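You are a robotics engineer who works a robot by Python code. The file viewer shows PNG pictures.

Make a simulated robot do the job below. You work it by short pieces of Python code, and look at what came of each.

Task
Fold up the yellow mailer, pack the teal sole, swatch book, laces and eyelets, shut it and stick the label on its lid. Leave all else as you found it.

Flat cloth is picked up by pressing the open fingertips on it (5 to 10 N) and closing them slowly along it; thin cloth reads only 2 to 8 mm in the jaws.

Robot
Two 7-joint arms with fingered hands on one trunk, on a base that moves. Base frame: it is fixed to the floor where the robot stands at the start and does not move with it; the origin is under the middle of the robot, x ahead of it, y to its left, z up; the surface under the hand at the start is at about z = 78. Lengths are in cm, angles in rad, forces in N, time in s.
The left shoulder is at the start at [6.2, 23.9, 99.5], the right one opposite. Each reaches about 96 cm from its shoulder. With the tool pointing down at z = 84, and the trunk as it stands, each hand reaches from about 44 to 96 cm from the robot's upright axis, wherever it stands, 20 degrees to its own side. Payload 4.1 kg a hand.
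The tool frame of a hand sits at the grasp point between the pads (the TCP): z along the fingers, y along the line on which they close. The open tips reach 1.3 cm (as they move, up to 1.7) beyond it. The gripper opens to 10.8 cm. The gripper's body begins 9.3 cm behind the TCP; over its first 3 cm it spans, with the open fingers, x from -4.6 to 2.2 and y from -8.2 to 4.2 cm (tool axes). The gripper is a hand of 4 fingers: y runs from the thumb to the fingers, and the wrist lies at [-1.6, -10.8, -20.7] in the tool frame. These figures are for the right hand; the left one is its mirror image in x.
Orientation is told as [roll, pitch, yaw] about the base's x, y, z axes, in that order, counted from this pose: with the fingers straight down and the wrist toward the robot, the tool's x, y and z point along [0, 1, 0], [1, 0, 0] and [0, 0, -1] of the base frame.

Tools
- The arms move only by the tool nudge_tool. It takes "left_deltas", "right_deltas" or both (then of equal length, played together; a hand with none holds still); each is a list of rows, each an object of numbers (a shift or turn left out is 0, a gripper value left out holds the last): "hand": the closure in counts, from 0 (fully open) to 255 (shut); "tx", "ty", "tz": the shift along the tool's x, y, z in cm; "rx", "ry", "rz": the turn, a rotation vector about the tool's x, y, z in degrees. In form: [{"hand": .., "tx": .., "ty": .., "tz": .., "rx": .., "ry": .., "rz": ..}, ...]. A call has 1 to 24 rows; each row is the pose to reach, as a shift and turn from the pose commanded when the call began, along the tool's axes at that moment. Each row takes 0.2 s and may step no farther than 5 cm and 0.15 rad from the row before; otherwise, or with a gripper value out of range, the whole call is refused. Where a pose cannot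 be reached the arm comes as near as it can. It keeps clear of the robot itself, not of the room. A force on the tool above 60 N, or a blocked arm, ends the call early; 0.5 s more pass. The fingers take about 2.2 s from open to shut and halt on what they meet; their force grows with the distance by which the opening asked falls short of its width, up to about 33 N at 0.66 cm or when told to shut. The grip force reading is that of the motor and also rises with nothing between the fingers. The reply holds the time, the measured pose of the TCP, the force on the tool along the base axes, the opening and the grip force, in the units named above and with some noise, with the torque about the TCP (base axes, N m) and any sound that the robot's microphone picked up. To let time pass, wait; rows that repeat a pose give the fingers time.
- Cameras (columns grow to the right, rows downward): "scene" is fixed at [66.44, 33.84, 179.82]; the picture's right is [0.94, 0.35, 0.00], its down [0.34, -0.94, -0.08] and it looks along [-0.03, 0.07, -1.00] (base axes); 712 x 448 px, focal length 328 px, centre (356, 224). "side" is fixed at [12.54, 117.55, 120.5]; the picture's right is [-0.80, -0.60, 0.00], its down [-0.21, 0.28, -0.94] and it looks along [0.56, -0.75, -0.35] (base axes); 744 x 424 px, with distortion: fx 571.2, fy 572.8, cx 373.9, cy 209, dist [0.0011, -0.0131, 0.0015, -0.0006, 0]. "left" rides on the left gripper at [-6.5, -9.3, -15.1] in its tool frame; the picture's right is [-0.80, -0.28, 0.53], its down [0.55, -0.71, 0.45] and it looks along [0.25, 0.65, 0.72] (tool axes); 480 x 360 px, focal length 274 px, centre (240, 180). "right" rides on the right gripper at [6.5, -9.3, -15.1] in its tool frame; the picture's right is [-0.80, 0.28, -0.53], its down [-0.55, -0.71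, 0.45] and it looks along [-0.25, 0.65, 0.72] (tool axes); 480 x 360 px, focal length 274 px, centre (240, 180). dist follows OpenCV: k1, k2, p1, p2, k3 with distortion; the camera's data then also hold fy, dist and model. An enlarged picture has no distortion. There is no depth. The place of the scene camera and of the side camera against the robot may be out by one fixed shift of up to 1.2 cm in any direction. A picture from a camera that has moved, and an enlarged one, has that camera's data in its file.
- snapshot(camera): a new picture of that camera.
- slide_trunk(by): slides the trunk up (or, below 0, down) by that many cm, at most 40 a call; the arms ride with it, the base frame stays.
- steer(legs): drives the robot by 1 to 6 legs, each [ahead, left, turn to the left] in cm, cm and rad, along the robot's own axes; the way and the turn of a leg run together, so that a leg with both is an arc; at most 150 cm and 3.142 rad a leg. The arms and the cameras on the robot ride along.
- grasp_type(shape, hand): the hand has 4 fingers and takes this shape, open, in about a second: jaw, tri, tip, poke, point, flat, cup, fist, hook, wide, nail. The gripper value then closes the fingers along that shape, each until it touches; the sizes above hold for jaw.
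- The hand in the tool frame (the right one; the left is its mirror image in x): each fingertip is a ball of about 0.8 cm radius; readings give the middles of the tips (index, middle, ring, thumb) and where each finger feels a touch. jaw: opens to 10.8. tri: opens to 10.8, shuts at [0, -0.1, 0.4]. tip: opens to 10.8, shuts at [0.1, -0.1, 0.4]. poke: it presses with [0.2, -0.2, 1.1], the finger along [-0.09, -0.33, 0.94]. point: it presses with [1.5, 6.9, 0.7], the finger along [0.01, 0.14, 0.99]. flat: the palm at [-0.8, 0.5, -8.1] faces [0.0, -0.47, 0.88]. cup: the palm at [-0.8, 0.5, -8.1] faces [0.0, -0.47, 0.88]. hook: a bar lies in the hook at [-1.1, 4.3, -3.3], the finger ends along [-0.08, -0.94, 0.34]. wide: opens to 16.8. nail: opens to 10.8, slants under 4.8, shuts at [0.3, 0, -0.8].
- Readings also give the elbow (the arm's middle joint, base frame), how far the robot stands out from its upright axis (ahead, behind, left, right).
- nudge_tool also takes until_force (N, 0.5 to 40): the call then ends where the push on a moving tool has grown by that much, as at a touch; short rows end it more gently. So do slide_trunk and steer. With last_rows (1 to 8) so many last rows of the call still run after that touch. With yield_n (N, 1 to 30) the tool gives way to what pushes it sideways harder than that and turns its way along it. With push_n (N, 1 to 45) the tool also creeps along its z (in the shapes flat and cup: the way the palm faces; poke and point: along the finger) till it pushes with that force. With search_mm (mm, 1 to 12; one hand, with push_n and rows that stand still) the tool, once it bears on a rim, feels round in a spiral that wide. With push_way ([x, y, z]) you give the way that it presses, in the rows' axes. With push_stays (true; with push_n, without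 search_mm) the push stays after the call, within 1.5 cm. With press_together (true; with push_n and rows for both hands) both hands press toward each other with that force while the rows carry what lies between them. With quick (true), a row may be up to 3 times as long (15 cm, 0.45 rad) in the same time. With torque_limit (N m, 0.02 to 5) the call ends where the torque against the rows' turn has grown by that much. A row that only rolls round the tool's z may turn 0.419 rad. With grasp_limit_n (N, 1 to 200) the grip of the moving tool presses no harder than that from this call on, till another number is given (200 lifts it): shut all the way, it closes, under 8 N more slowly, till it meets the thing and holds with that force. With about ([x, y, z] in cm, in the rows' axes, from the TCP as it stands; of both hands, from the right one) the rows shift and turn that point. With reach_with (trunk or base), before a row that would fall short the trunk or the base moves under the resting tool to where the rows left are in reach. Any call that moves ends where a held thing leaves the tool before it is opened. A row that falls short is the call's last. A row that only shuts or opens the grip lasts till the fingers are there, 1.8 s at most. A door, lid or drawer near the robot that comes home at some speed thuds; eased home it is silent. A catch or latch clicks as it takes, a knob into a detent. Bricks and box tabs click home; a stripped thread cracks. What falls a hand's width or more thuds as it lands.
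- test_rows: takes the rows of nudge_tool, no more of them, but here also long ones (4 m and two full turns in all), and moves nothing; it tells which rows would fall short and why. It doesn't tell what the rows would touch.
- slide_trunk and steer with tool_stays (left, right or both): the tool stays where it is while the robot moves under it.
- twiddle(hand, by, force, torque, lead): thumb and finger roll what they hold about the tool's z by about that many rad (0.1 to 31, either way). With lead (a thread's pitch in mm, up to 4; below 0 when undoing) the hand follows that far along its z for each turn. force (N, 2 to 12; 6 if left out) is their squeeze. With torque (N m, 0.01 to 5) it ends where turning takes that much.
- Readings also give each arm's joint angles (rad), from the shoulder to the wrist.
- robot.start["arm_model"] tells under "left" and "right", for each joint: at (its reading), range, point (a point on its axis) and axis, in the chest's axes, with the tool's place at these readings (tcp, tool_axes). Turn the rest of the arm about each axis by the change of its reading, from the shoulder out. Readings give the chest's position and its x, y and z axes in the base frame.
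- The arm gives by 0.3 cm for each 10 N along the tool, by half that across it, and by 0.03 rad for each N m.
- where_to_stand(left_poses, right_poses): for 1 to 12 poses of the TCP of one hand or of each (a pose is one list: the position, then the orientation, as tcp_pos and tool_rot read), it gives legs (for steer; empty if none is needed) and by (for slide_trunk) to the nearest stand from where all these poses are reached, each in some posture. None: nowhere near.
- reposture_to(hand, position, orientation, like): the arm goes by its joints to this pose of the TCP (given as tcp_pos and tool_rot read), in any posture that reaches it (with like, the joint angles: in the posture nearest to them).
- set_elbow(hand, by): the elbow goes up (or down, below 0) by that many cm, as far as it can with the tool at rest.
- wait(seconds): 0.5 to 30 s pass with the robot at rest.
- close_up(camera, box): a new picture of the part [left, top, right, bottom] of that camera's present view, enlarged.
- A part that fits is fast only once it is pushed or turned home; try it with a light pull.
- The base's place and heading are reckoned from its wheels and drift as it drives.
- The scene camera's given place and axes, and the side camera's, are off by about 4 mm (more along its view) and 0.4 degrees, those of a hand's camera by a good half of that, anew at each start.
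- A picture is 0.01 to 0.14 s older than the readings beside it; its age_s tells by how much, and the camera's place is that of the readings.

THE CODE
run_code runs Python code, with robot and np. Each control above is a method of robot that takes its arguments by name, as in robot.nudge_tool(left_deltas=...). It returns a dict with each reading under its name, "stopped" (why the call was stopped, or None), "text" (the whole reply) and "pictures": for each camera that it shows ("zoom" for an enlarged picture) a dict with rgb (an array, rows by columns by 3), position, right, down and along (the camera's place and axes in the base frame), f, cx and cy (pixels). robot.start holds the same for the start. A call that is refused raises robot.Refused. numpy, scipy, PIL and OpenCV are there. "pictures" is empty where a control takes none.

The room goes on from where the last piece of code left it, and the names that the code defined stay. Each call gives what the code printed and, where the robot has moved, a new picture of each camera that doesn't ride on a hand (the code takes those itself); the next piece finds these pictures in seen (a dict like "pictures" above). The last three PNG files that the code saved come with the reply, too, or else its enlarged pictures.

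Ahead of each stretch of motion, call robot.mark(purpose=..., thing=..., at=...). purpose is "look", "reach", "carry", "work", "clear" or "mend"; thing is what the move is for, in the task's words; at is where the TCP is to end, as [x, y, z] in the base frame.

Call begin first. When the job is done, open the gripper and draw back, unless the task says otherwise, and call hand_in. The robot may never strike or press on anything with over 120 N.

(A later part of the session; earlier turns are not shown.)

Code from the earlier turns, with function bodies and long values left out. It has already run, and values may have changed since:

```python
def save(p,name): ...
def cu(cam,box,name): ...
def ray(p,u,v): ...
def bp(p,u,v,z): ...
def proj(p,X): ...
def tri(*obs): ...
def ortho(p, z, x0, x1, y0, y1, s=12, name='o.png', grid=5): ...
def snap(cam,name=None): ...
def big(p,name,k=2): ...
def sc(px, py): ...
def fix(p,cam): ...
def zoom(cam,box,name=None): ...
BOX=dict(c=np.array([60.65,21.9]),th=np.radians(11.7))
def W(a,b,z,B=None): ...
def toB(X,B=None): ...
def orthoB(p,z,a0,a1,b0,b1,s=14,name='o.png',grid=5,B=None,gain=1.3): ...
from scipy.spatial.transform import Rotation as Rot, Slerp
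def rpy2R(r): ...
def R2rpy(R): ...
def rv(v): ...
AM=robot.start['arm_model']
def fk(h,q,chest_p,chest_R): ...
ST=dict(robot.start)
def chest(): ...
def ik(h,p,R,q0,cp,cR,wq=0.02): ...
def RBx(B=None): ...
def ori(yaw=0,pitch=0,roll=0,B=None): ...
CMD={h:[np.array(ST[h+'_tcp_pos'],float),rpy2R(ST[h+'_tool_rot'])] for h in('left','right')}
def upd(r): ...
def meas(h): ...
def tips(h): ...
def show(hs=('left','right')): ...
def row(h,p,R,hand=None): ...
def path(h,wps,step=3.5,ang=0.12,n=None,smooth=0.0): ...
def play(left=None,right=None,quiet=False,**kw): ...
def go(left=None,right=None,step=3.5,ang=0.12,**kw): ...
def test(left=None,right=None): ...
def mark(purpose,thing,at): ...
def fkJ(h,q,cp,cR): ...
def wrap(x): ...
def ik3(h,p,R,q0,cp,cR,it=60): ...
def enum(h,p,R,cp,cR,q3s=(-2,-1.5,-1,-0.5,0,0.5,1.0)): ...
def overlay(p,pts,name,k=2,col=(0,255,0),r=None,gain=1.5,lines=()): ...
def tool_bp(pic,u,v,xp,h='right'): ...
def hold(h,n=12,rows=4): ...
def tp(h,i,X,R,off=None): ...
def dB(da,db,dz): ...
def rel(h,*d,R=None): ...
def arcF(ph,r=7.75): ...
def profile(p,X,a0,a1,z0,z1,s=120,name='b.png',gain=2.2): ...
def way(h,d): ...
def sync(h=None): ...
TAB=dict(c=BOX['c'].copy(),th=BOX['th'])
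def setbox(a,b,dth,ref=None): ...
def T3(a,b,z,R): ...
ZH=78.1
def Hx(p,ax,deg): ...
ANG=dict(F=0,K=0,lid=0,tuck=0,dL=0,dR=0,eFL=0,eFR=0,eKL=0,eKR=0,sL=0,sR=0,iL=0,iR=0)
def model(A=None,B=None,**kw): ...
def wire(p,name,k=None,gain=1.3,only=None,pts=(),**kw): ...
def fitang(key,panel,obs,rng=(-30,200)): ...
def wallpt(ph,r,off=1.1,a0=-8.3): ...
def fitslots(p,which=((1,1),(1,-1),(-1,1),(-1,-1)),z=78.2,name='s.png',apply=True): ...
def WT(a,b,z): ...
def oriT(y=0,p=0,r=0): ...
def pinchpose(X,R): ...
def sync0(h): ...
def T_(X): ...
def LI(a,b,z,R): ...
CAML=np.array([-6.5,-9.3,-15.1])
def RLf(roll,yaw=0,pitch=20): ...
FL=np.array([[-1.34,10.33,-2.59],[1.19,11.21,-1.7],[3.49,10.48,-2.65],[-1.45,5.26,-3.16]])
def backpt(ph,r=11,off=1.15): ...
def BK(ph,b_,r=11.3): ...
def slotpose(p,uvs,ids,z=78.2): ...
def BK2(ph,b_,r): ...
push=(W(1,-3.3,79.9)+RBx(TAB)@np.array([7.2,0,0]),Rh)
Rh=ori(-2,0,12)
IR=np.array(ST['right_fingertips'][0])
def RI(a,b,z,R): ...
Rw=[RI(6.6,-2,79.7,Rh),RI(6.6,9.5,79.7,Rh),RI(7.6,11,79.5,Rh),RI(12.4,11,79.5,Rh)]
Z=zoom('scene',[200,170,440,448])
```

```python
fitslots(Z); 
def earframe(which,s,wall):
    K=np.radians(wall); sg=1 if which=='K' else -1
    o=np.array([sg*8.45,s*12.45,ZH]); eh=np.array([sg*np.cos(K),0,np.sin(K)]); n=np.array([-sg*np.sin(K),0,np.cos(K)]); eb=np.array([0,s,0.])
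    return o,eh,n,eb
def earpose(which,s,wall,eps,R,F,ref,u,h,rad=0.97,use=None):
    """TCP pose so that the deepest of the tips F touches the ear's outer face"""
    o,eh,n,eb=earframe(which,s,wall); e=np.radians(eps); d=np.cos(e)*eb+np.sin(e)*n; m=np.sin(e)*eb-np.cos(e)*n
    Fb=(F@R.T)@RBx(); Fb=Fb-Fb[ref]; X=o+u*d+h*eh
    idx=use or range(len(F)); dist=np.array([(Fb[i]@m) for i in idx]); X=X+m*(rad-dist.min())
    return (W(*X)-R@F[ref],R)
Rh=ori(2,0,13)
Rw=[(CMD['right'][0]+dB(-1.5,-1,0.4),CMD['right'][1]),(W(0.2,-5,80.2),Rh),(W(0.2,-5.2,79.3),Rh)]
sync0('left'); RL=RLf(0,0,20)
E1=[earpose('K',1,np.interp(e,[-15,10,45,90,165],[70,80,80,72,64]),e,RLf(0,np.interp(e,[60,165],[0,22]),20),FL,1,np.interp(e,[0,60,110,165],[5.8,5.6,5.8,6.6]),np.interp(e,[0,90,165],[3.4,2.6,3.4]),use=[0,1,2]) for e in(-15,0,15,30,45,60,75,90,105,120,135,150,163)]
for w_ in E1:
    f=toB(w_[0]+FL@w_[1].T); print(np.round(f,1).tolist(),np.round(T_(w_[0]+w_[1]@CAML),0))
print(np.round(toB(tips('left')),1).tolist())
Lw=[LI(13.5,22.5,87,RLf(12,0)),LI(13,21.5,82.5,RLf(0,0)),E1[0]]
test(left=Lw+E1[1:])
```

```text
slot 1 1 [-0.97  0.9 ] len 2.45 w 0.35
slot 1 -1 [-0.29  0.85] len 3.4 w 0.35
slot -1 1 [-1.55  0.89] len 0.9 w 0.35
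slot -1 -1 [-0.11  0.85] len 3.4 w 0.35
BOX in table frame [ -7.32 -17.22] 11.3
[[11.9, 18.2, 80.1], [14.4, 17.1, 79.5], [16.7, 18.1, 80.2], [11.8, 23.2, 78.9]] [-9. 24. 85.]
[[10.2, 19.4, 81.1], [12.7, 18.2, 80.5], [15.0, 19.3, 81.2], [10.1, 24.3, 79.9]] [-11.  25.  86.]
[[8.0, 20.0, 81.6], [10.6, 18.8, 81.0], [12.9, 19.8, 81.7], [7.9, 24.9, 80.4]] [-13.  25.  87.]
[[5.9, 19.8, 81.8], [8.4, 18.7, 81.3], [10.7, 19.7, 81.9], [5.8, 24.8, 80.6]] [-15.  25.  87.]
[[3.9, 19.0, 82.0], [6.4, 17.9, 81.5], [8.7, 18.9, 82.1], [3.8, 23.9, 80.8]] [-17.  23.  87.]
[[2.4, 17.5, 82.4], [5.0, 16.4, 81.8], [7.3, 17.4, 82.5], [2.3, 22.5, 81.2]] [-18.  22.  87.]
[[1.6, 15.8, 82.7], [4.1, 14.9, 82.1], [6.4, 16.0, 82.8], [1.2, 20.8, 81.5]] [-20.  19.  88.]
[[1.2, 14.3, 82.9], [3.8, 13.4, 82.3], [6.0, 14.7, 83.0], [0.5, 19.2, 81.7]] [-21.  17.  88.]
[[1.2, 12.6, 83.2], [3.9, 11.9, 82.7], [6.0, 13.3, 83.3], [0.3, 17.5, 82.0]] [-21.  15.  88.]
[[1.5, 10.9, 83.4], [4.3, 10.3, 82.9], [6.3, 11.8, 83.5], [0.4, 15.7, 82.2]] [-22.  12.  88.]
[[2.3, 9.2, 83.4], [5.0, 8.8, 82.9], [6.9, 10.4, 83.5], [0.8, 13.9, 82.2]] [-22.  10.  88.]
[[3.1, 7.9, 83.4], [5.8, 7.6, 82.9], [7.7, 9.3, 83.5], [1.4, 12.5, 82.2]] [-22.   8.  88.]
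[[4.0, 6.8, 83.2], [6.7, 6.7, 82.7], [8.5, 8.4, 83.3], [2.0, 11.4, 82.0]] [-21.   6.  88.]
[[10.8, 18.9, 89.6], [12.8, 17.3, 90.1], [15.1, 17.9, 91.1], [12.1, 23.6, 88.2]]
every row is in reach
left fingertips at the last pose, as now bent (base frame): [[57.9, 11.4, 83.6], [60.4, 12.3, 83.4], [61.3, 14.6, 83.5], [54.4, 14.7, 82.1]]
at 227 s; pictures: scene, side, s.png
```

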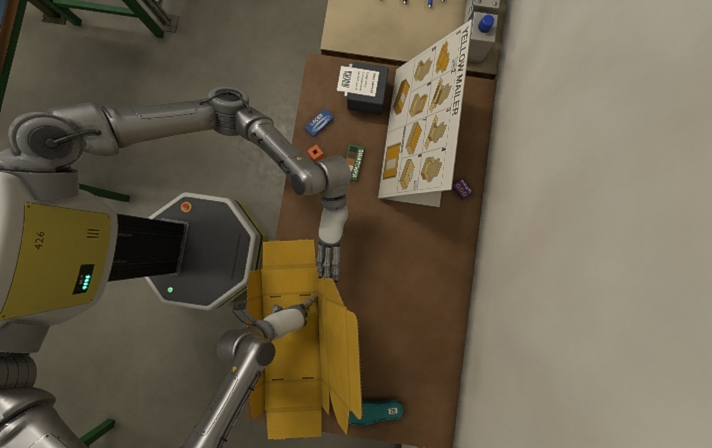

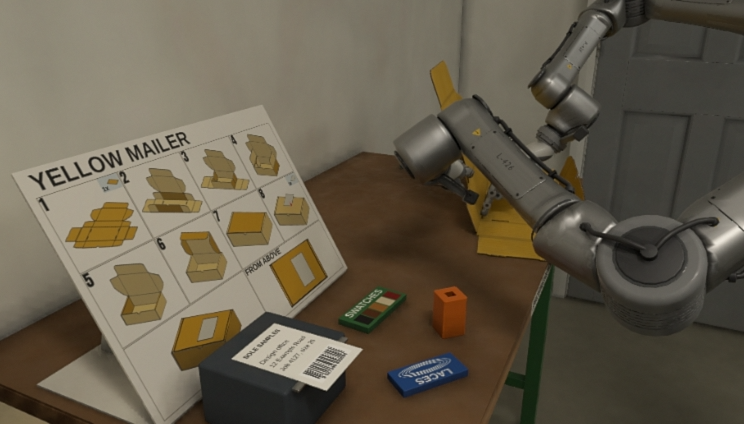

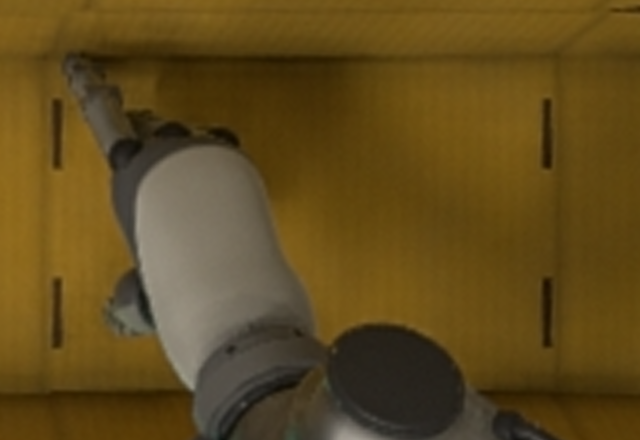

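```python
def sim(h,poses,q=None):
    q=np.array(ST[h+'_joint angles'] if q is None else q,float); cp,cR=chest(); out=[]; rg=np.array(AM[h]['range'])
    for w_ in poses:
        for _ in range(12):
            pp,RR,J,pts=fkJ(h,q,cp,cR); e=np.r_[w_[0]-pp,20*Rot.from_matrix(w_[1]@RR.T).as_rotvec()]
            if np.linalg.norm(e)<0.03: break
            dq=J.T@np.linalg.solve(J@J.T+0.5*np.eye(6),e); q=np.clip(q+dq,rg[:,0],rg[:,1])
        out.append((q.copy(),pts,np.linalg.norm(e)))
    return out
ORANGE=WT(-8.3,38.6,82.5)
def segd(p,a,b): t=np.clip((p-a)@(b-a)/((b-a)@(b-a)),0,1); return np.linalg.norm(a+t*(b-a)-p)
def check(h,wps,every=3):
    ps=path(h,wps,step=2); S=sim(h,ps)
    d=[min(segd(ORANGE,s[1][3],s[1][5]),segd(ORANGE,s[1][4],s[1][5]),segd(ORANGE,s[1][5],s[1][6])) for s in S]
    qs=np.array([s[0] for s in S]); rg=np.array(AM[h]['range'])
    print('min dist to orange',round(min(d),1),'err',round(max(s[2] for s in S),2),'margins',np.round(np.minimum(qs-rg[:,0],rg[:,1]-qs).min(0),2),'elbow z',round(min(s[1][3][2] for s in S)),'end q',np.round(qs[-1],2),'end elbow',np.round(T_(S[-1][1][3])))
E1=[earpose('K',1,np.interp(e,[-15,10,45,90,165],[70,80,80,72,64]),e,RLf(0,np.interp(e,[60,165],[0,22]),20),FL,1,np.interp(e,[0,45,75,110,165],[4.7,4.7,5.3,5.8,6.6]),np.interp(e,[-15,0,30,90,165],[4.9,4,3.4,2.6,3.4]),use=[0,1,2]) for e in(-15,0,15,30,45,60,75,90,105,120,135,150,163)]
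print([np.round(toB(w_[0]+w_[1]@FL[0]),1).tolist() for w_ in E1])
Lw=[LI(13.6,21,87.5,RLf(12,0)),LI(13.2,19.5,83.5,RLf(0,0)),E1[0]]
check('left',Lw+E1[1:]); check('right',Rw)
```

```text
[[12.1, 17.2, 81.6], [10.3, 18.3, 81.7], [8.4, 18.9, 82.0], [6.4, 19.0, 82.0], [4.6, 18.3, 82.1], [3.0, 17.2, 82.4], [1.9, 15.7, 82.6], [1.4, 14.3, 82.8], [1.2, 12.6, 83.2], [1.5, 10.9, 83.4], [2.3, 9.2, 83.4], [3.1, 7.9, 83.4], [4.0, 6.8, 83.2]]
min dist to orange 10.9 err 0.03 margins [1.54 0.75 1.91 0.46 1.26 0.86 1.91] elbow z 81 end q [ 0.39  0.35 -0.66  2.    0.62 -1.02 -0.05] end elbow [-41.  34.  81.]
min dist to orange 55.4 err 0.0 margins [1.33 1.31 0.48 0.6  0.51 1.38 1.27] elbow z 121 end q [ 1.62  1.14 -2.08  1.81 -2.24  0.3  -1.73] end elbow [-29. -49. 124.]
at 227 s; pictures: none, as the robot has not moved
```

```python
mark('reach','yellow mailer (back left ear)',E1[0][0])
r=robot.set_elbow(hand='left',by=14); upd(r); show(['left'])
r=go(left=Lw,right=Rw,step=2.0)
r=robot.nudge_tool(right_deltas=[{'tz':0.0}]*4,push_n=26,push_way=way('right',(0,0,-1)),push_stays=True); upd(r); sync('right'); show(['right'])
Z=zoom('scene',[200,170,440,448]); fitslots(Z); wire(Z,'a.png'); wire(snap('right'),'b.png',gain=1.8)
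```

```text
t 228.8 stopped: None
left box [15.85 27.09 84.5 ] cmd [15.83 27.05 84.48] F(box) [ 0.2 -0.2  0. ] w 0.04 grip 0.0 q [ 1.05  0.96 -1.09  1.64  2.08 -0.68 -1.3 ] elb [ -8.  68. 108.]
   tips [[10.79, 18.99, 89.61], [12.79, 17.41, 90.13], [15.12, 17.97, 91.17], [12.16, 23.62, 88.26]]
t 231.7 stopped: None
left box [13.26 25.93 75.88] cmd [13.47 25.98 75.62] F(box) [ 0.3 -0.2 -0.1] w 0.04 grip 0.2 q [ 1.    0.86 -1.2   1.52  2.13 -0.61 -1.05] elb [ -8.  66. 104.]
   tips [[12.06, 17.05, 81.97], [14.39, 15.94, 81.68], [16.77, 17.0, 81.88], [11.89, 21.84, 80.48]]
right box [ 0.36 -5.05 79.4 ] cmd [ 0.2 -5.2 79.3] F(box) [0.6 1.2 1.8] w 10.37 grip 0.1 q [ 1.61  1.14 -2.08  1.81 -2.26  0.31 -1.71] elb [-27. -26. 124.]
   tips [[6.38, -4.68, 79.05], [0.03, -7.21, 84.11], [-0.31, -9.1, 84.65], [-5.72, -5.94, 79.03]]
   > right_touch: [-, -, -, [-0.86, -6.07, 0.86]]
   > left joints allow a turn about the tool's z of: [2.443, -0.349]
   > right joints allow a turn about the tool's z of: [6.283, -2.094]
t 233.0 stopped: None
right box [ 0.52 -5.01 79.2 ] cmd [ 0.5  -4.88 78.28] F(box) [ 1.4 -1.3 26.8] w 10.74 grip 0.0 q [ 1.62  1.12 -2.09  1.79 -2.24  0.3  -1.72] elb [-27. -26. 124.]
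   tips [[6.62, -4.79, 78.77], [0.23, -7.15, 83.93], [-0.11, -9.03, 84.48], [-5.85, -5.96, 78.93]]
   > left_mean force: [0.04, -0.22, 0.13]
   > right_mean force: [1.72, -0.07, 19.29]
   > right_still pressing with: 26
   > right_touch: [[-0.12, 6.08, 0.83], -, -, [-1.13, -6.52, 0.7]]
   > right joints allow a turn about the tool's z of: [6.283, -2.094]
slot 1 1 [0.12 0.07] len 3.4 w 0.45
slot 1 -1 [0.31 0.02] len 2.95 w 0.45
slot -1 1 [-0.06  0.07] len 3.45 w 0.45
slot -1 -1 none
BOX in table frame [ -7.3  -17.15] 11.3
at 233 s; pictures: scene, side, s.png, a.png, b.png
```

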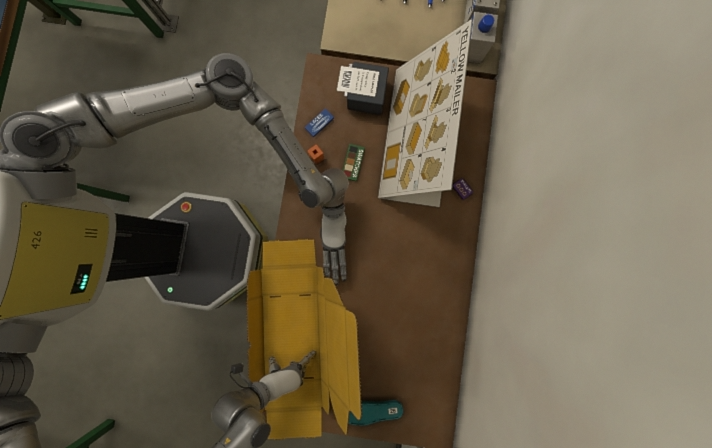

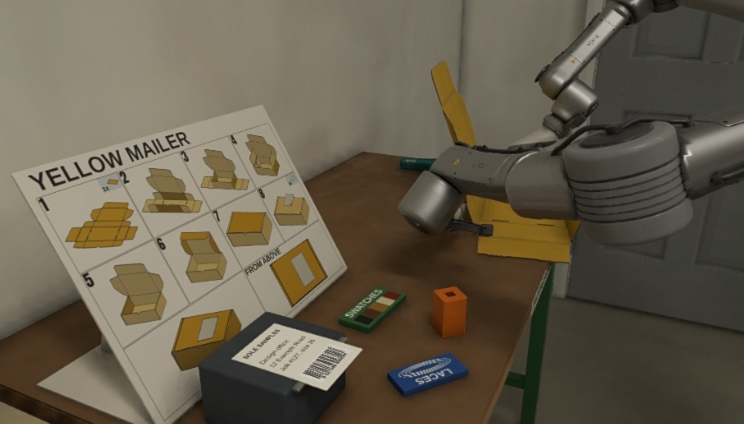

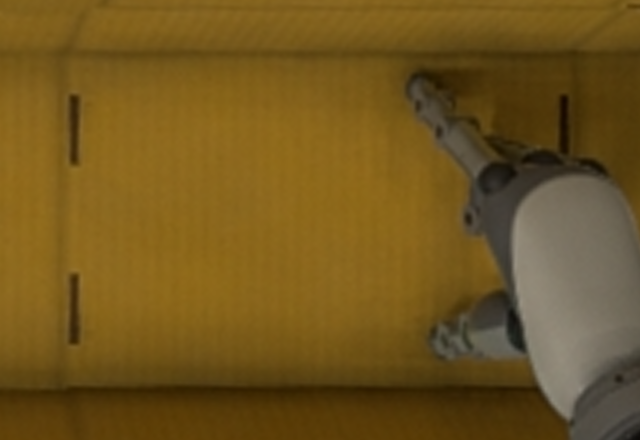

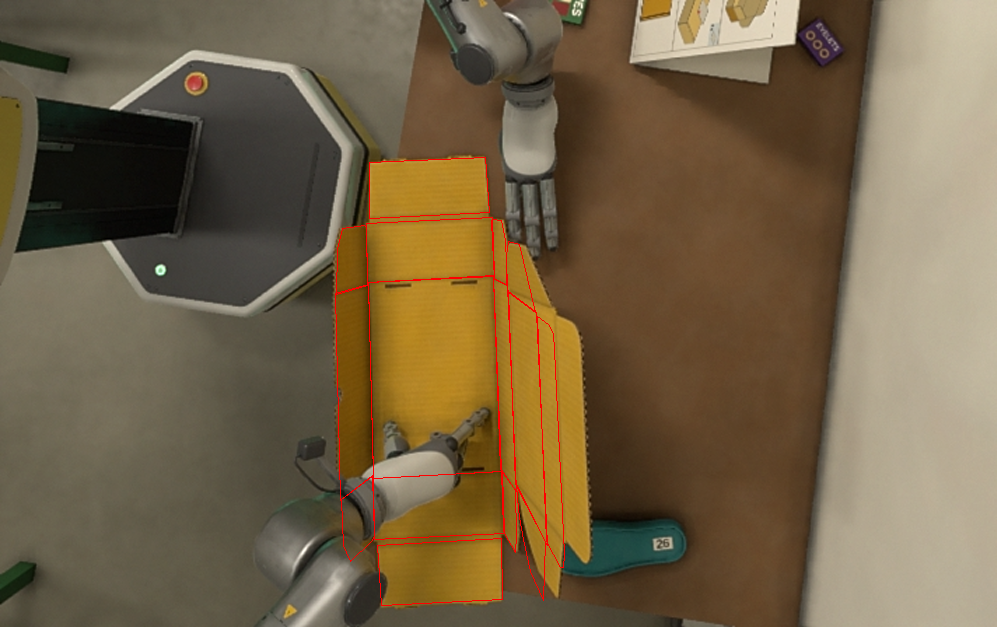

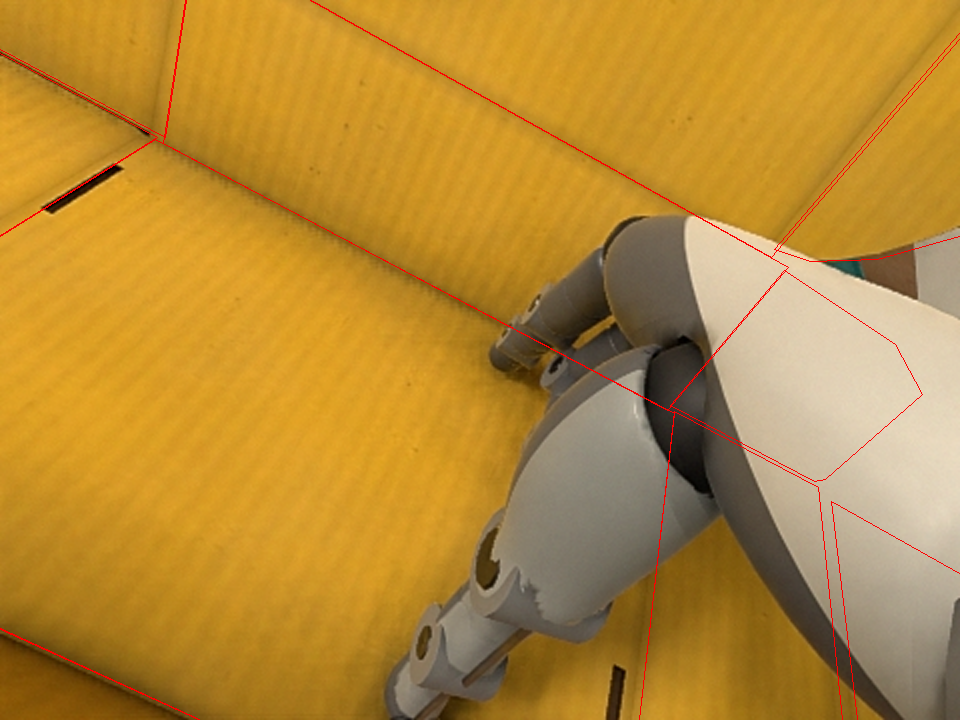

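```python
ANG.update(K=65,lid=2)
mark('work','yellow mailer (fold the back left ear in)',E1[-1][0])
r=go(left=E1[1:-2],step=1.6,ang=0.1)
if np.linalg.norm(ST['left_contact_force'])<6: r=go(left=E1[-2:],step=0.9,until_force=5)
Z=zoom('scene',[230,230,380,400]); wire(Z,'a.png',eKL=160,K=62,k=1.6); wire(snap('right'),'b.png',gain=1.8,eKL=160,K=62)
```

```text
t 236.9 stopped: None
left box [ 0.91 18.03 77.59] cmd [ 1.13 17.97 77.46] F(box) [-0.8  0.5  0.1] w 0.04 grip 0.0 q [ 1.72  0.64 -2.23  2.02  2.54  0.55 -0.74] elb [ -3.  51. 123.]
   tips [[2.05, 9.24, 83.72], [4.82, 8.59, 83.49], [6.71, 10.41, 83.63], [0.7, 13.74, 82.21]]
   > left_touch: [-, [1.61, 12.37, -1.99], -, -]
   > right_still pressing with: 26
   > right_touch: [[-0.08, 6.03, 0.76], -, -, [-1.46, -6.85, 0.68]]
   > left joints allow a turn about the tool's z of: [0.349, -0.349]
t 238.4 stopped: None
left box [ 1.76 15.32 77.48] cmd [ 1.93 15.41 77.25] F(box) [-0.4 -0.2  0.6] w 0.04 grip 0.0 q [ 1.76  0.55 -2.23  1.98  2.71  0.64 -0.75] elb [ -3.  47. 124.]
   tips [[3.79, 6.71, 83.63], [6.57, 6.51, 83.37], [8.32, 8.12, 83.52], [1.99, 11.05, 82.11]]
   > left_touch: [-, -, [3.88, 11.22, -2.36], -]
   > right_still pressing with: 26
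   > right_touch: [[-0.18, 6.15, 0.83], -, -, [-1.4, -6.78, 0.73]]
   > left joints allow a turn about the tool's z of: [5.061, -0.175]
at 238 s; pictures: scene, side, a.png, b.png
```

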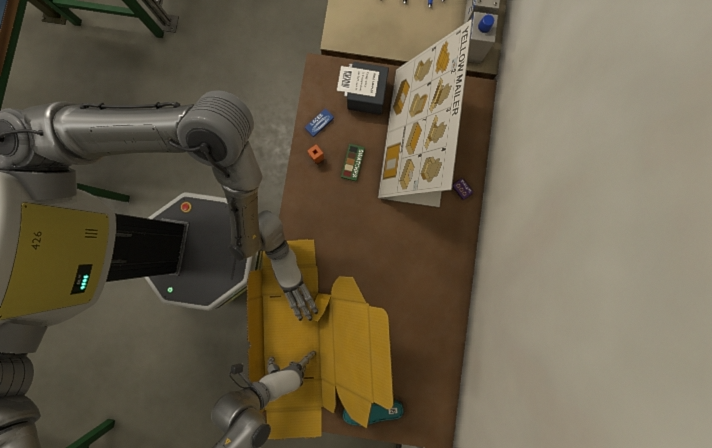

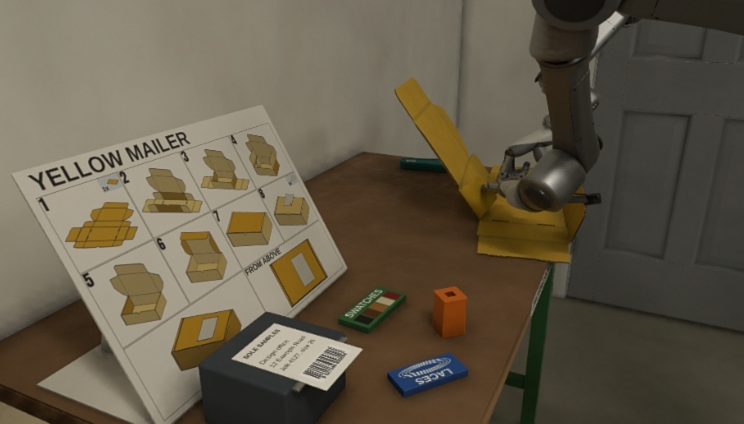

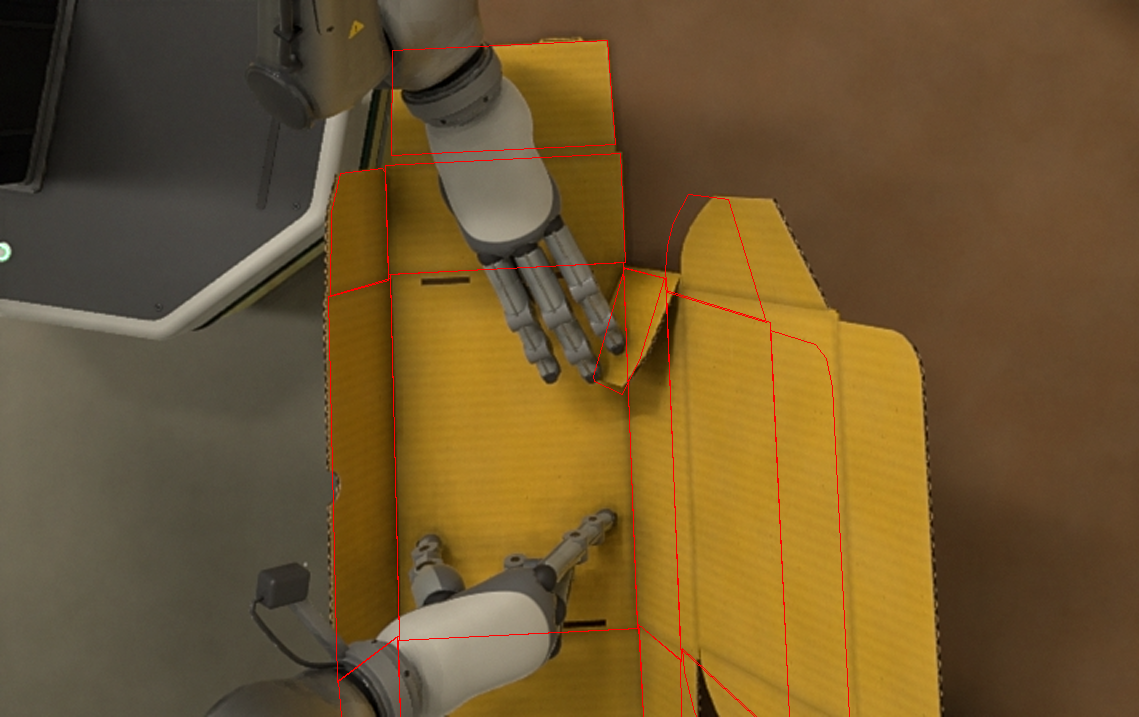

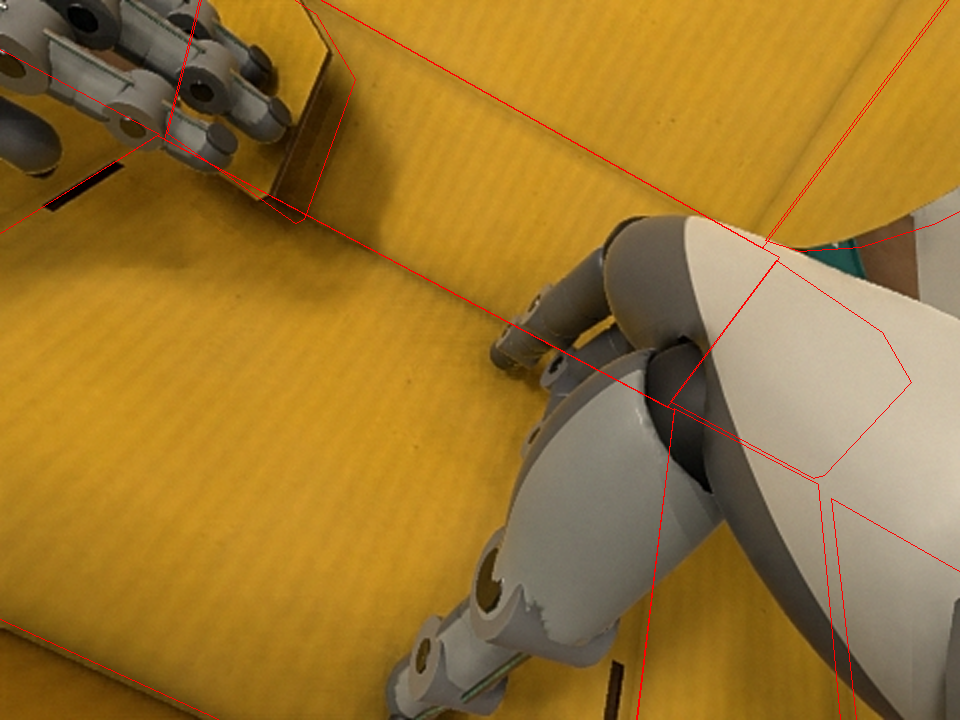

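```python
show(['left','right'])
print(E1)
zoom('scene',[230,230,380,400],'a.png')
zoom('side',[400,60,700,280],'b.png')
snap('right','c.png')
```

```text
t 238.4 stopped: None
left box [ 1.76 15.32 77.48] cmd [ 1.93 15.41 77.25] F(box) [-0.4 -0.2  0.6] w 0.04 grip 0.0 q [ 1.76  0.55 -2.23  1.98  2.71  0.64 -0.75] elb [ -3.  47. 124.]
   tips [[3.79, 6.71, 83.63], [6.57, 6.51, 83.37], [8.32, 8.12, 83.52], [1.99, 11.05, 82.11]]
right box [ 0.42 -5.08 79.14] cmd [ 0.47 -4.95 78.28] F(box) [-1.4 -0.  26.3] w 10.24 grip 0.1 q [ 1.63  1.12 -2.11  1.79 -2.22  0.29 -1.73] elb [-27. -26. 124.]
   tips [[6.51, -4.86, 78.68], [0.15, -7.2, 83.87], [-0.18, -9.09, 84.43], [-5.79, -6.05, 78.92]]
   > left_touch: [-, -, [3.88, 11.22, -2.36], -]
   > right_still pressing with: 26
   > right_touch: [[-0.18, 6.15, 0.83], -, -, [-1.4, -6.78, 0.73]]
   > left joints allow a turn about the tool's z of: [5.061, -0.175]
[(array([59.22951644, 32.72487597, 75.62264496]), array([[ 0.92051259,  0.36715002,  0.13363168],
       [ 0.3907129 , -0.86499889, -0.31483385],
       [ 0.        ,  0.34202014, -0.93969262]])), (array([57.13804793, 33.06159547, 75.68978195]), array([[ 0.92051259,  0.36715002,  0.13363168],
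       [ 0.3907129 , -0.86499889, -0.31483385],
       [ 0.        ,  0.34202014, -0.93969262]])), (array([55.08192724, 32.90722486, 75.99117914]), array([[ 0.92051259,  0.36715002,  0.13363168],
       [ 0.3907129 , -0.86499889, -0.31483385],
       [ 0.        ,  0.34202014, -0.93969262]])), (array([53.29018506, 32.17970689, 76.02749205]), array([[ 0.92051259,  0.36715002,  0.13363168],
       [ 0.3907129 , -0.86499889, -0.31483385],
       [ 0.        ,  0.34202014, -0.93969262]])), (array([51.83782105, 30.85090079, 76.15168742]), array([[ 0.92051259,  0.36715002,  0.13363168],
       [ 0.3907129 , -0.86499889, -0.31483385],
       [ 0.        ,  0.34202014, -0.93969262]])), (array([50.79084819, 29.18474193, 76.40428422]), array([[ 0.92051259,  0.36715002,  0.13363168],
       [ 0.3907129 , -0.86499889, -0.31483385],
       [ 0.        ,  0.34202014, -0.93969262]])), (array([49.89735763, 27.3033322 , 76.6561659 ]), array([[ 0.89770698,  0.41402198,  0.15069168],
       [ 0.44059299, -0.84356862, -0.30703387],
       [ 0.        ,  0.34202014, -0.93969262]])), (array([49.51985495, 25.56941457, 76.84523168]), array([[ 0.87220095,  0.45964851,  0.16729837],
       [ 0.48914772, -0.8196008 , -0.2983103 ],
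       [ 0.        ,  0.34202014, -0.93969262]])), (array([49.60103062, 23.80596854, 77.20895129]), array([[ 0.84407124,  0.50389236,  0.18340182],
       [ 0.53623105, -0.79316752, -0.28868937],
       [ 0.        ,  0.34202014, -0.93969262]])), (array([50.10578999, 22.11346141, 77.42822421]), array([[ 0.81340247,  0.54662044,  0.19895357],
       [ 0.58170132, -0.7643483 , -0.27820003],
       [ 0.        ,  0.34202014, -0.93969262]])), (array([50.99298215, 20.60365072, 77.46253789]), array([[ 0.78028688,  0.58770422,  0.21390684],
       [ 0.62542177, -0.73322982, -0.26687383],
       [ 0.        ,  0.34202014, -0.93969262]])), (array([51.83949407, 19.43722646, 77.41983291]), array([[ 0.74482409,  0.62702012,  0.22821666],
       [ 0.66726087, -0.6999057 , -0.25474484],
       [ 0.        ,  0.34202014, -0.93969262]])), (array([52.73216289, 18.56634833, 77.25440199]), array([[ 0.71227334,  0.65957232,  0.24006469],
       [ 0.7019022 , -0.669318  , -0.24361183],
       [ 0.        ,  0.34202014, -0.93969262]]))]
at 238 s; pictures: a.png, b.png, c.png
```

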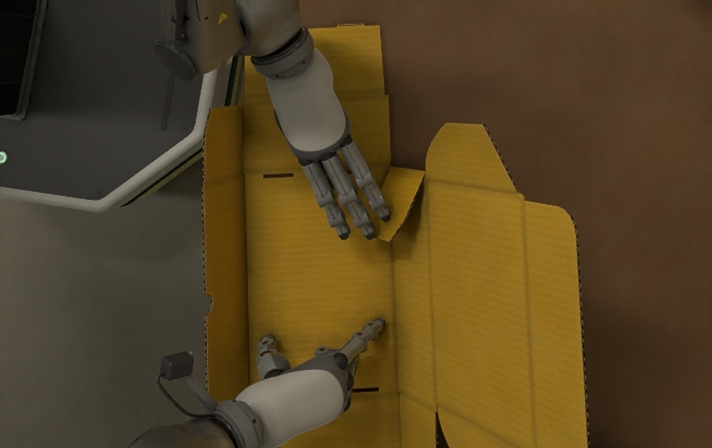

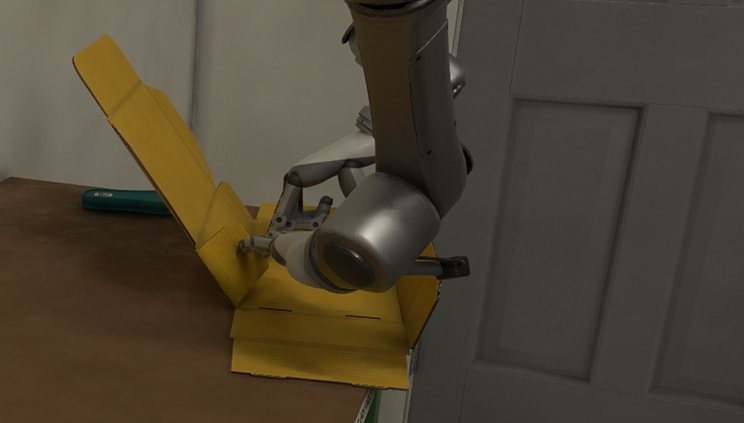

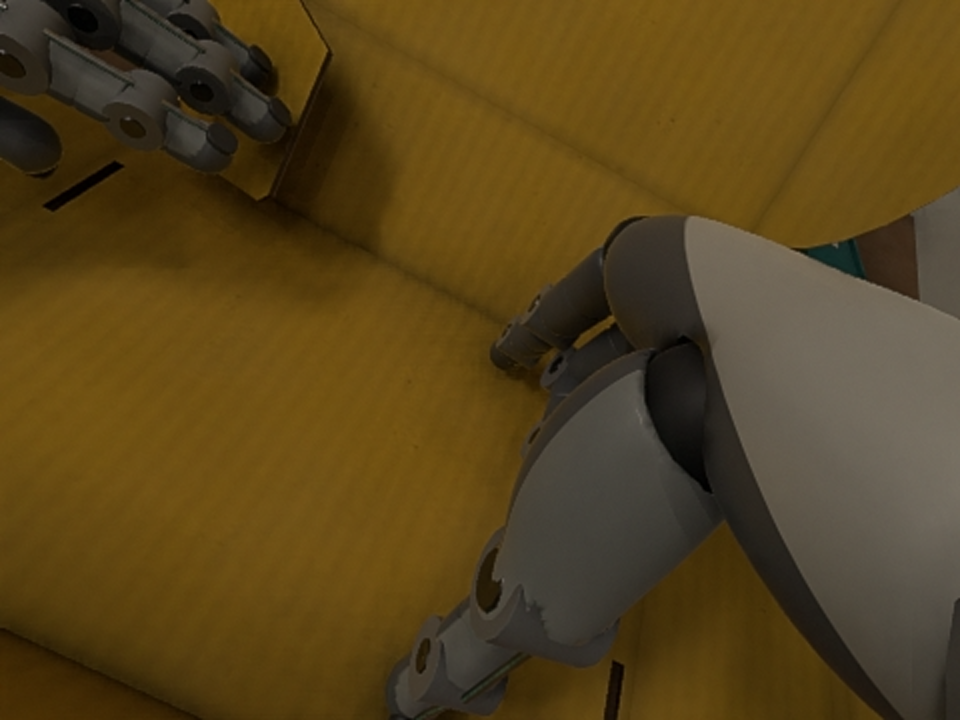

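```python
print(AM['left']['range'])
snap('scene','a.png'); snap('side','b.png'); snap('left','c.png')
```

```text
[[-1.15192, 2.96706], [-0.40143, 2.56563], [-2.56563, 2.56563], [0.03491, 2.51327], [-2.86234, 2.86234], [-2.00713, 2.00713], [-3.00197, 3.00197]]
at 238 s; pictures: a.png, b.png, c.png
```

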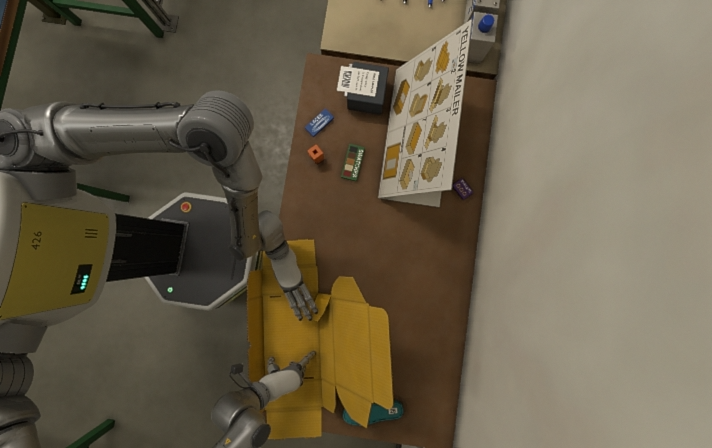

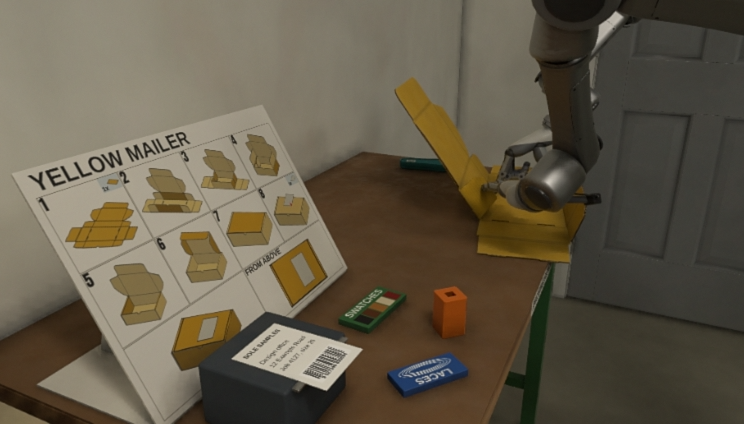

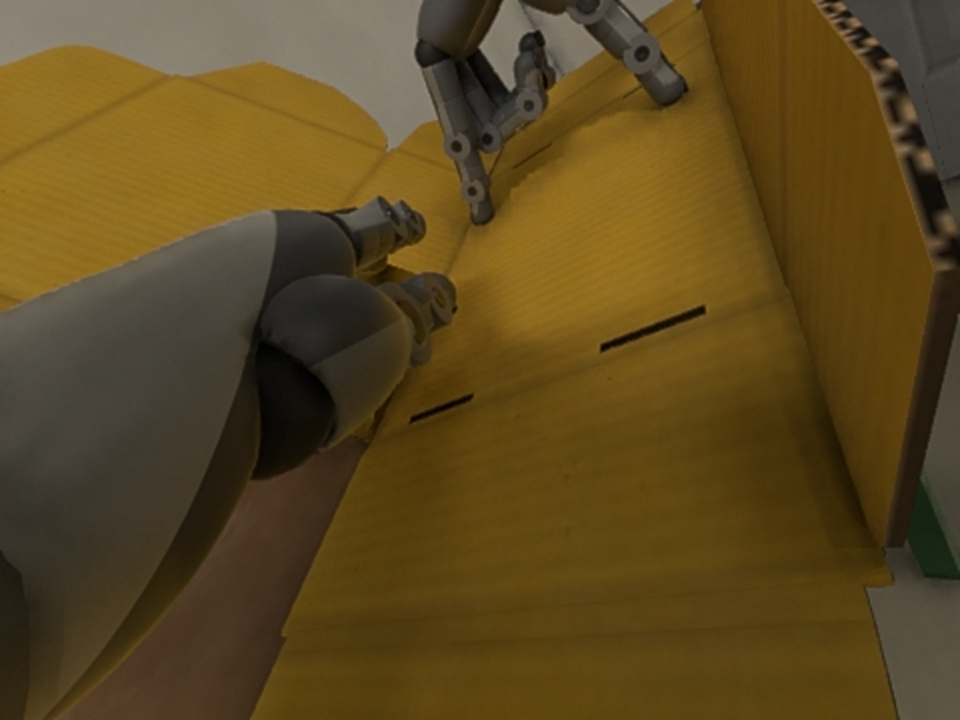

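```python
def midL(a,b,z,R,i=1): return (W(a,b,z)-R@FL[i],R)
for e in E1[::2]: print(np.round(toB(e[0]+e[1]@FL[1]),1),end=' ')
print()
def wF(eps): c=np.cos(np.radians(eps)); return 75+(8*c if c>0 else 11*c)
E2=[]
for eps,yaw,ref,u,h in [(-12,14,2,6.3,4.6),(10,14,2,6.3,4.6),(30,13,2,6.2,4.5),(50,10,2,6.2,4.3),(70,6,1,5.0,4.1),(90,2,1,5.0,4.0),(110,-2,1,5.8,4.0),(128,-5,0,5.0,4.0),(145,-8,0,5.4,4.0),(160,-10,0,5.8,4.0)]:
    R=RLf(0,yaw,20); e=earpose('F',1,wF(eps) if eps>0 else 75,eps,R,FL,ref,u,h); E2.append(e)
    print(eps,np.round(toB(e[0]+FL@R.T),1).tolist())
OUT=[midL(4.0,8.6,83.4,RLf(0,20,20)),midL(2.6,12.5,83.4,RLf(0,18,20)),midL(0.5,17,83.6,RLf(0,16,20)),midL(-5,22,83.6,RLf(0,14,20)),midL(-12,22.8,83.4,RLf(0,14,20)),midL(-14.2,21,83,RLf(0,14,20))]
test(left=OUT+E2); check('left',OUT+E2)
```

```text
[14.6 16.  81.1] [10.9 17.7 81.4] [ 7.1 17.1 81.6] [ 4.5 14.7 82.1] [ 3.9 11.8 82.6] [ 5.   8.7 82.9] [ 6.7  6.6 82.7] 
-12 [[-16.5, 17.4, 81.9], [-13.8, 16.9, 81.3], [-11.8, 18.4, 82.0], [-17.8, 22.1, 80.7]]
10 [[-13.6, 17.8, 82.6], [-10.9, 17.3, 82.0], [-8.9, 18.8, 82.7], [-14.9, 22.6, 81.4]]
30 [[-11.6, 17.3, 82.8], [-8.9, 16.8, 82.2], [-6.8, 18.3, 82.9], [-12.8, 22.1, 81.6]]
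50 [[-9.9, 16.5, 82.9], [-7.2, 15.8, 82.4], [-5.1, 17.2, 83.0], [-10.9, 21.3, 81.7]]
70 [[-7.7, 15.9, 83.6], [-5.1, 15.1, 83.0], [-2.9, 16.3, 83.7], [-8.3, 20.9, 82.4]]
90 [[-7.2, 14.5, 83.8], [-4.7, 13.4, 83.3], [-2.4, 14.5, 83.9], [-7.5, 19.4, 82.6]]
110 [[-6.8, 12.6, 84.3], [-4.3, 11.4, 83.7], [-1.9, 12.3, 84.4], [-6.7, 17.6, 83.1]]
128 [[-5.7, 10.1, 83.5], [-3.3, 8.8, 83.0], [-0.9, 9.6, 83.6], [-5.4, 15.1, 82.3]]
145 [[-6.5, 8.6, 83.3], [-4.2, 7.1, 82.8], [-1.8, 7.8, 83.4], [-5.9, 13.5, 82.1]]
160 [[-7.5, 7.3, 83.0], [-5.2, 5.8, 82.4], [-2.8, 6.4, 83.1], [-6.8, 12.2, 81.8]]
left hand would fall short: row 6 (row 6: joint 4, 5 at its end (1 is at the shoulder); short by 1.9 cm and 0.0 rad; another posture of the arm reaches the last pose; with reach_with the robot looks for a place from which the rows are in reach)
left fingertips at the last pose, as now bent (base frame): [[47.0, 7.4, 83.3], [49.7, 6.9, 83.1], [51.7, 8.3, 83.3], [45.8, 12.1, 81.9]]
min dist to orange 23.3 err 3.44 margins [1.21 0.98 0.13 0.   0.18 1.05 1.86] elbow z 116 end q [ 1.46  0.76 -1.92  1.99  1.93  0.06 -0.61] end elbow [-22.  39. 116.]
at 238 s; pictures: scene, side
```

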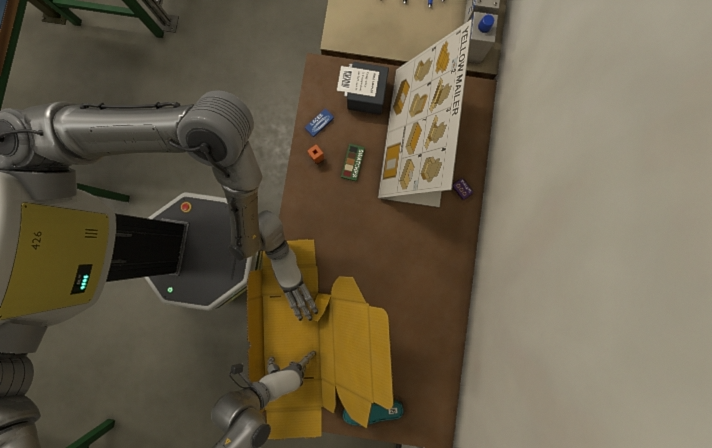

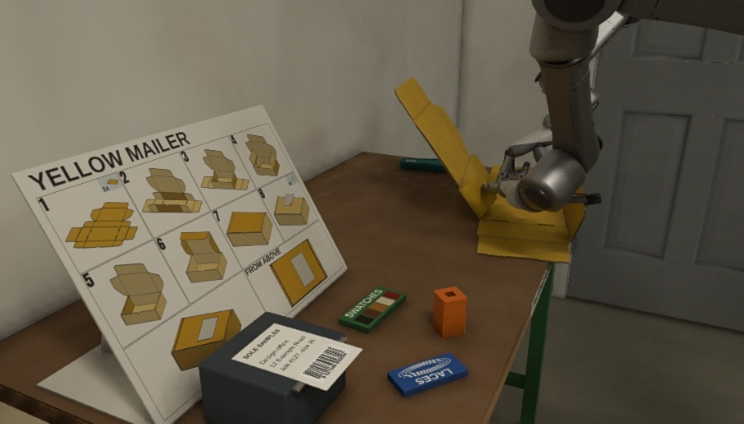

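```python
def mkE2(y0,pitch=20):
    E=[]
    for eps,yaw,ref,u,h in [(-10,y0,2,6.3,4.6),(10,y0,2,6.3,4.6),(30,y0,2,6.2,4.5),(50,y0,2,6.2,4.3),(70,y0,1,5.0,4.1),(90,min(y0,0),1,5.0,4.0),(110,min(y0,-2),1,5.8,4.0),(128,-5,0,5.0,4.0),(145,-8,0,5.4,4.0),(160,-10,0,5.8,4.0)]:
        R=RLf(0,yaw,pitch); E.append(earpose('F',1,wF(eps) if eps>0 else 75,eps,R,FL,ref,u,h))
    return E
for y0 in (4,0,-4):
    E2=mkE2(y0)
    OUT=[midL(4.0,8.6,83.4,RLf(0,18,20)),midL(2.6,12.5,83.4,RLf(0,14,20)),midL(0.5,17,83.6,RLf(0,8,20)),midL(-5,22,83.6,RLf(0,y0,20)),midL(-11.5,22.3,83.0,RLf(0,y0,20)),midL(-14,20.5,82.2,RLf(0,y0,20))]
    print(y0); test(left=OUT+E2); check('left',OUT+E2)
    print(np.round(toB(E2[0][0]+FL@E2[0][1].T),1).tolist())
```

```text
4
every row is in reach
left fingertips at the last pose, as now bent (base frame): [[47.0, 7.4, 83.3], [49.7, 6.9, 83.1], [51.7, 8.3, 83.3], [45.8, 12.1, 81.9]]
min dist to orange 20.3 err 0.01 margins [1.22 0.99 0.17 0.04 0.21 1.32 1.94] elbow z 116 end q [ 1.46  0.76 -1.93  1.99  1.91  0.07 -0.58] end elbow [-22.  39. 116.]
[[-16.4, 18.3, 81.9], [-13.8, 17.3, 81.4], [-11.6, 18.5, 82.0], [-16.9, 23.2, 80.7]]
0
every row is in reach
left fingertips at the last pose, as now bent (base frame): [[47.0, 7.4, 83.3], [49.7, 6.9, 83.1], [51.7, 8.3, 83.3], [45.8, 12.1, 81.9]]
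min dist to orange 19.3 err 0.01 margins [1.22 0.99 0.2  0.08 0.22 1.39 1.98] elbow z 116 end q [ 1.46  0.76 -1.93  1.99  1.91  0.07 -0.58] end elbow [-22.  39. 116.]
[[-16.4, 18.6, 81.9], [-13.9, 17.5, 81.4], [-11.6, 18.5, 82.0], [-16.6, 23.6, 80.7]]
-4
every row is in reach
left fingertips at the last pose, as now bent (base frame): [[47.0, 7.4, 83.3], [49.7, 6.9, 83.1], [51.7, 8.3, 83.3], [45.8, 12.1, 81.9]]
min dist to orange 18.3 err 0.03 margins [1.22 0.99 0.28 0.12 0.22 1.39 2.  ] elbow z 116 end q [ 1.45  0.77 -1.91  1.99  1.97  0.04 -0.65] end elbow [-22.  39. 116.]
[[-16.4, 18.9, 81.9], [-14.0, 17.6, 81.4], [-11.6, 18.5, 82.0], [-16.2, 23.9, 80.7]]
at 238 s; pictures: scene, side
```

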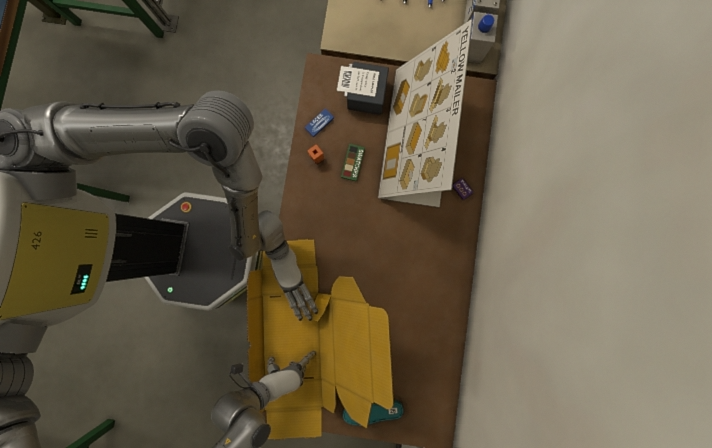

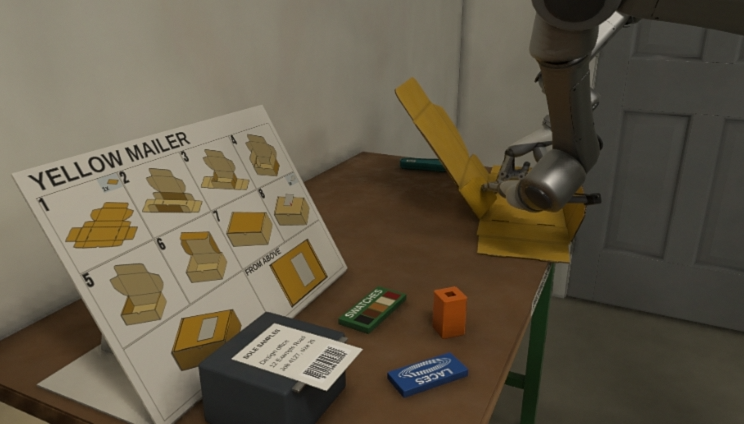

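```python
E2=mkE2(0); y0=0
OUT=[midL(4.0,8.6,83.4,RLf(0,18,20)),midL(2.6,12.5,83.4,RLf(0,14,20)),midL(0.5,17,83.6,RLf(0,8,20)),midL(-5,22.2,83.6,RLf(0,y0,20)),midL(-11.5,22.4,83.0,RLf(0,y0,20)),midL(-14,20.5,82.2,RLf(0,y0,20))]
sync0('left')
mark('reach','yellow mailer: front left ear',E2[0][0])
go(left=OUT+E2[:1],step=2.5)
z1=zoom('scene',[215,235,365,385],'a.png'); z2=zoom('side',[420,90,680,280],'b.png'); snap('right','c.png')
```

```text
t 241.5 stopped: None
left box [-15.26  27.74  76.09] cmd [-15.11  27.43  75.94] F(box) [-0.2  0.7  1.3] w 0.04 grip 0.0 q [ 1.58  0.88 -2.27  2.41  2.39  0.54 -1.11] elb [ -4.  62. 120.]
   tips [[-16.56, 18.95, 82.17], [-14.05, 17.73, 81.9], [-11.83, 18.58, 82.06], [-16.63, 23.65, 80.69]]
   > right_still pressing with: 26
   > right_touch: [[-0.08, 6.27, 0.75], -, -, [-1.4, -6.67, 0.72]]
   > left joints allow a turn about the tool's z of: [4.014, -0.698]
at 241 s; pictures: scene, side, a.png, b.png, c.png
```

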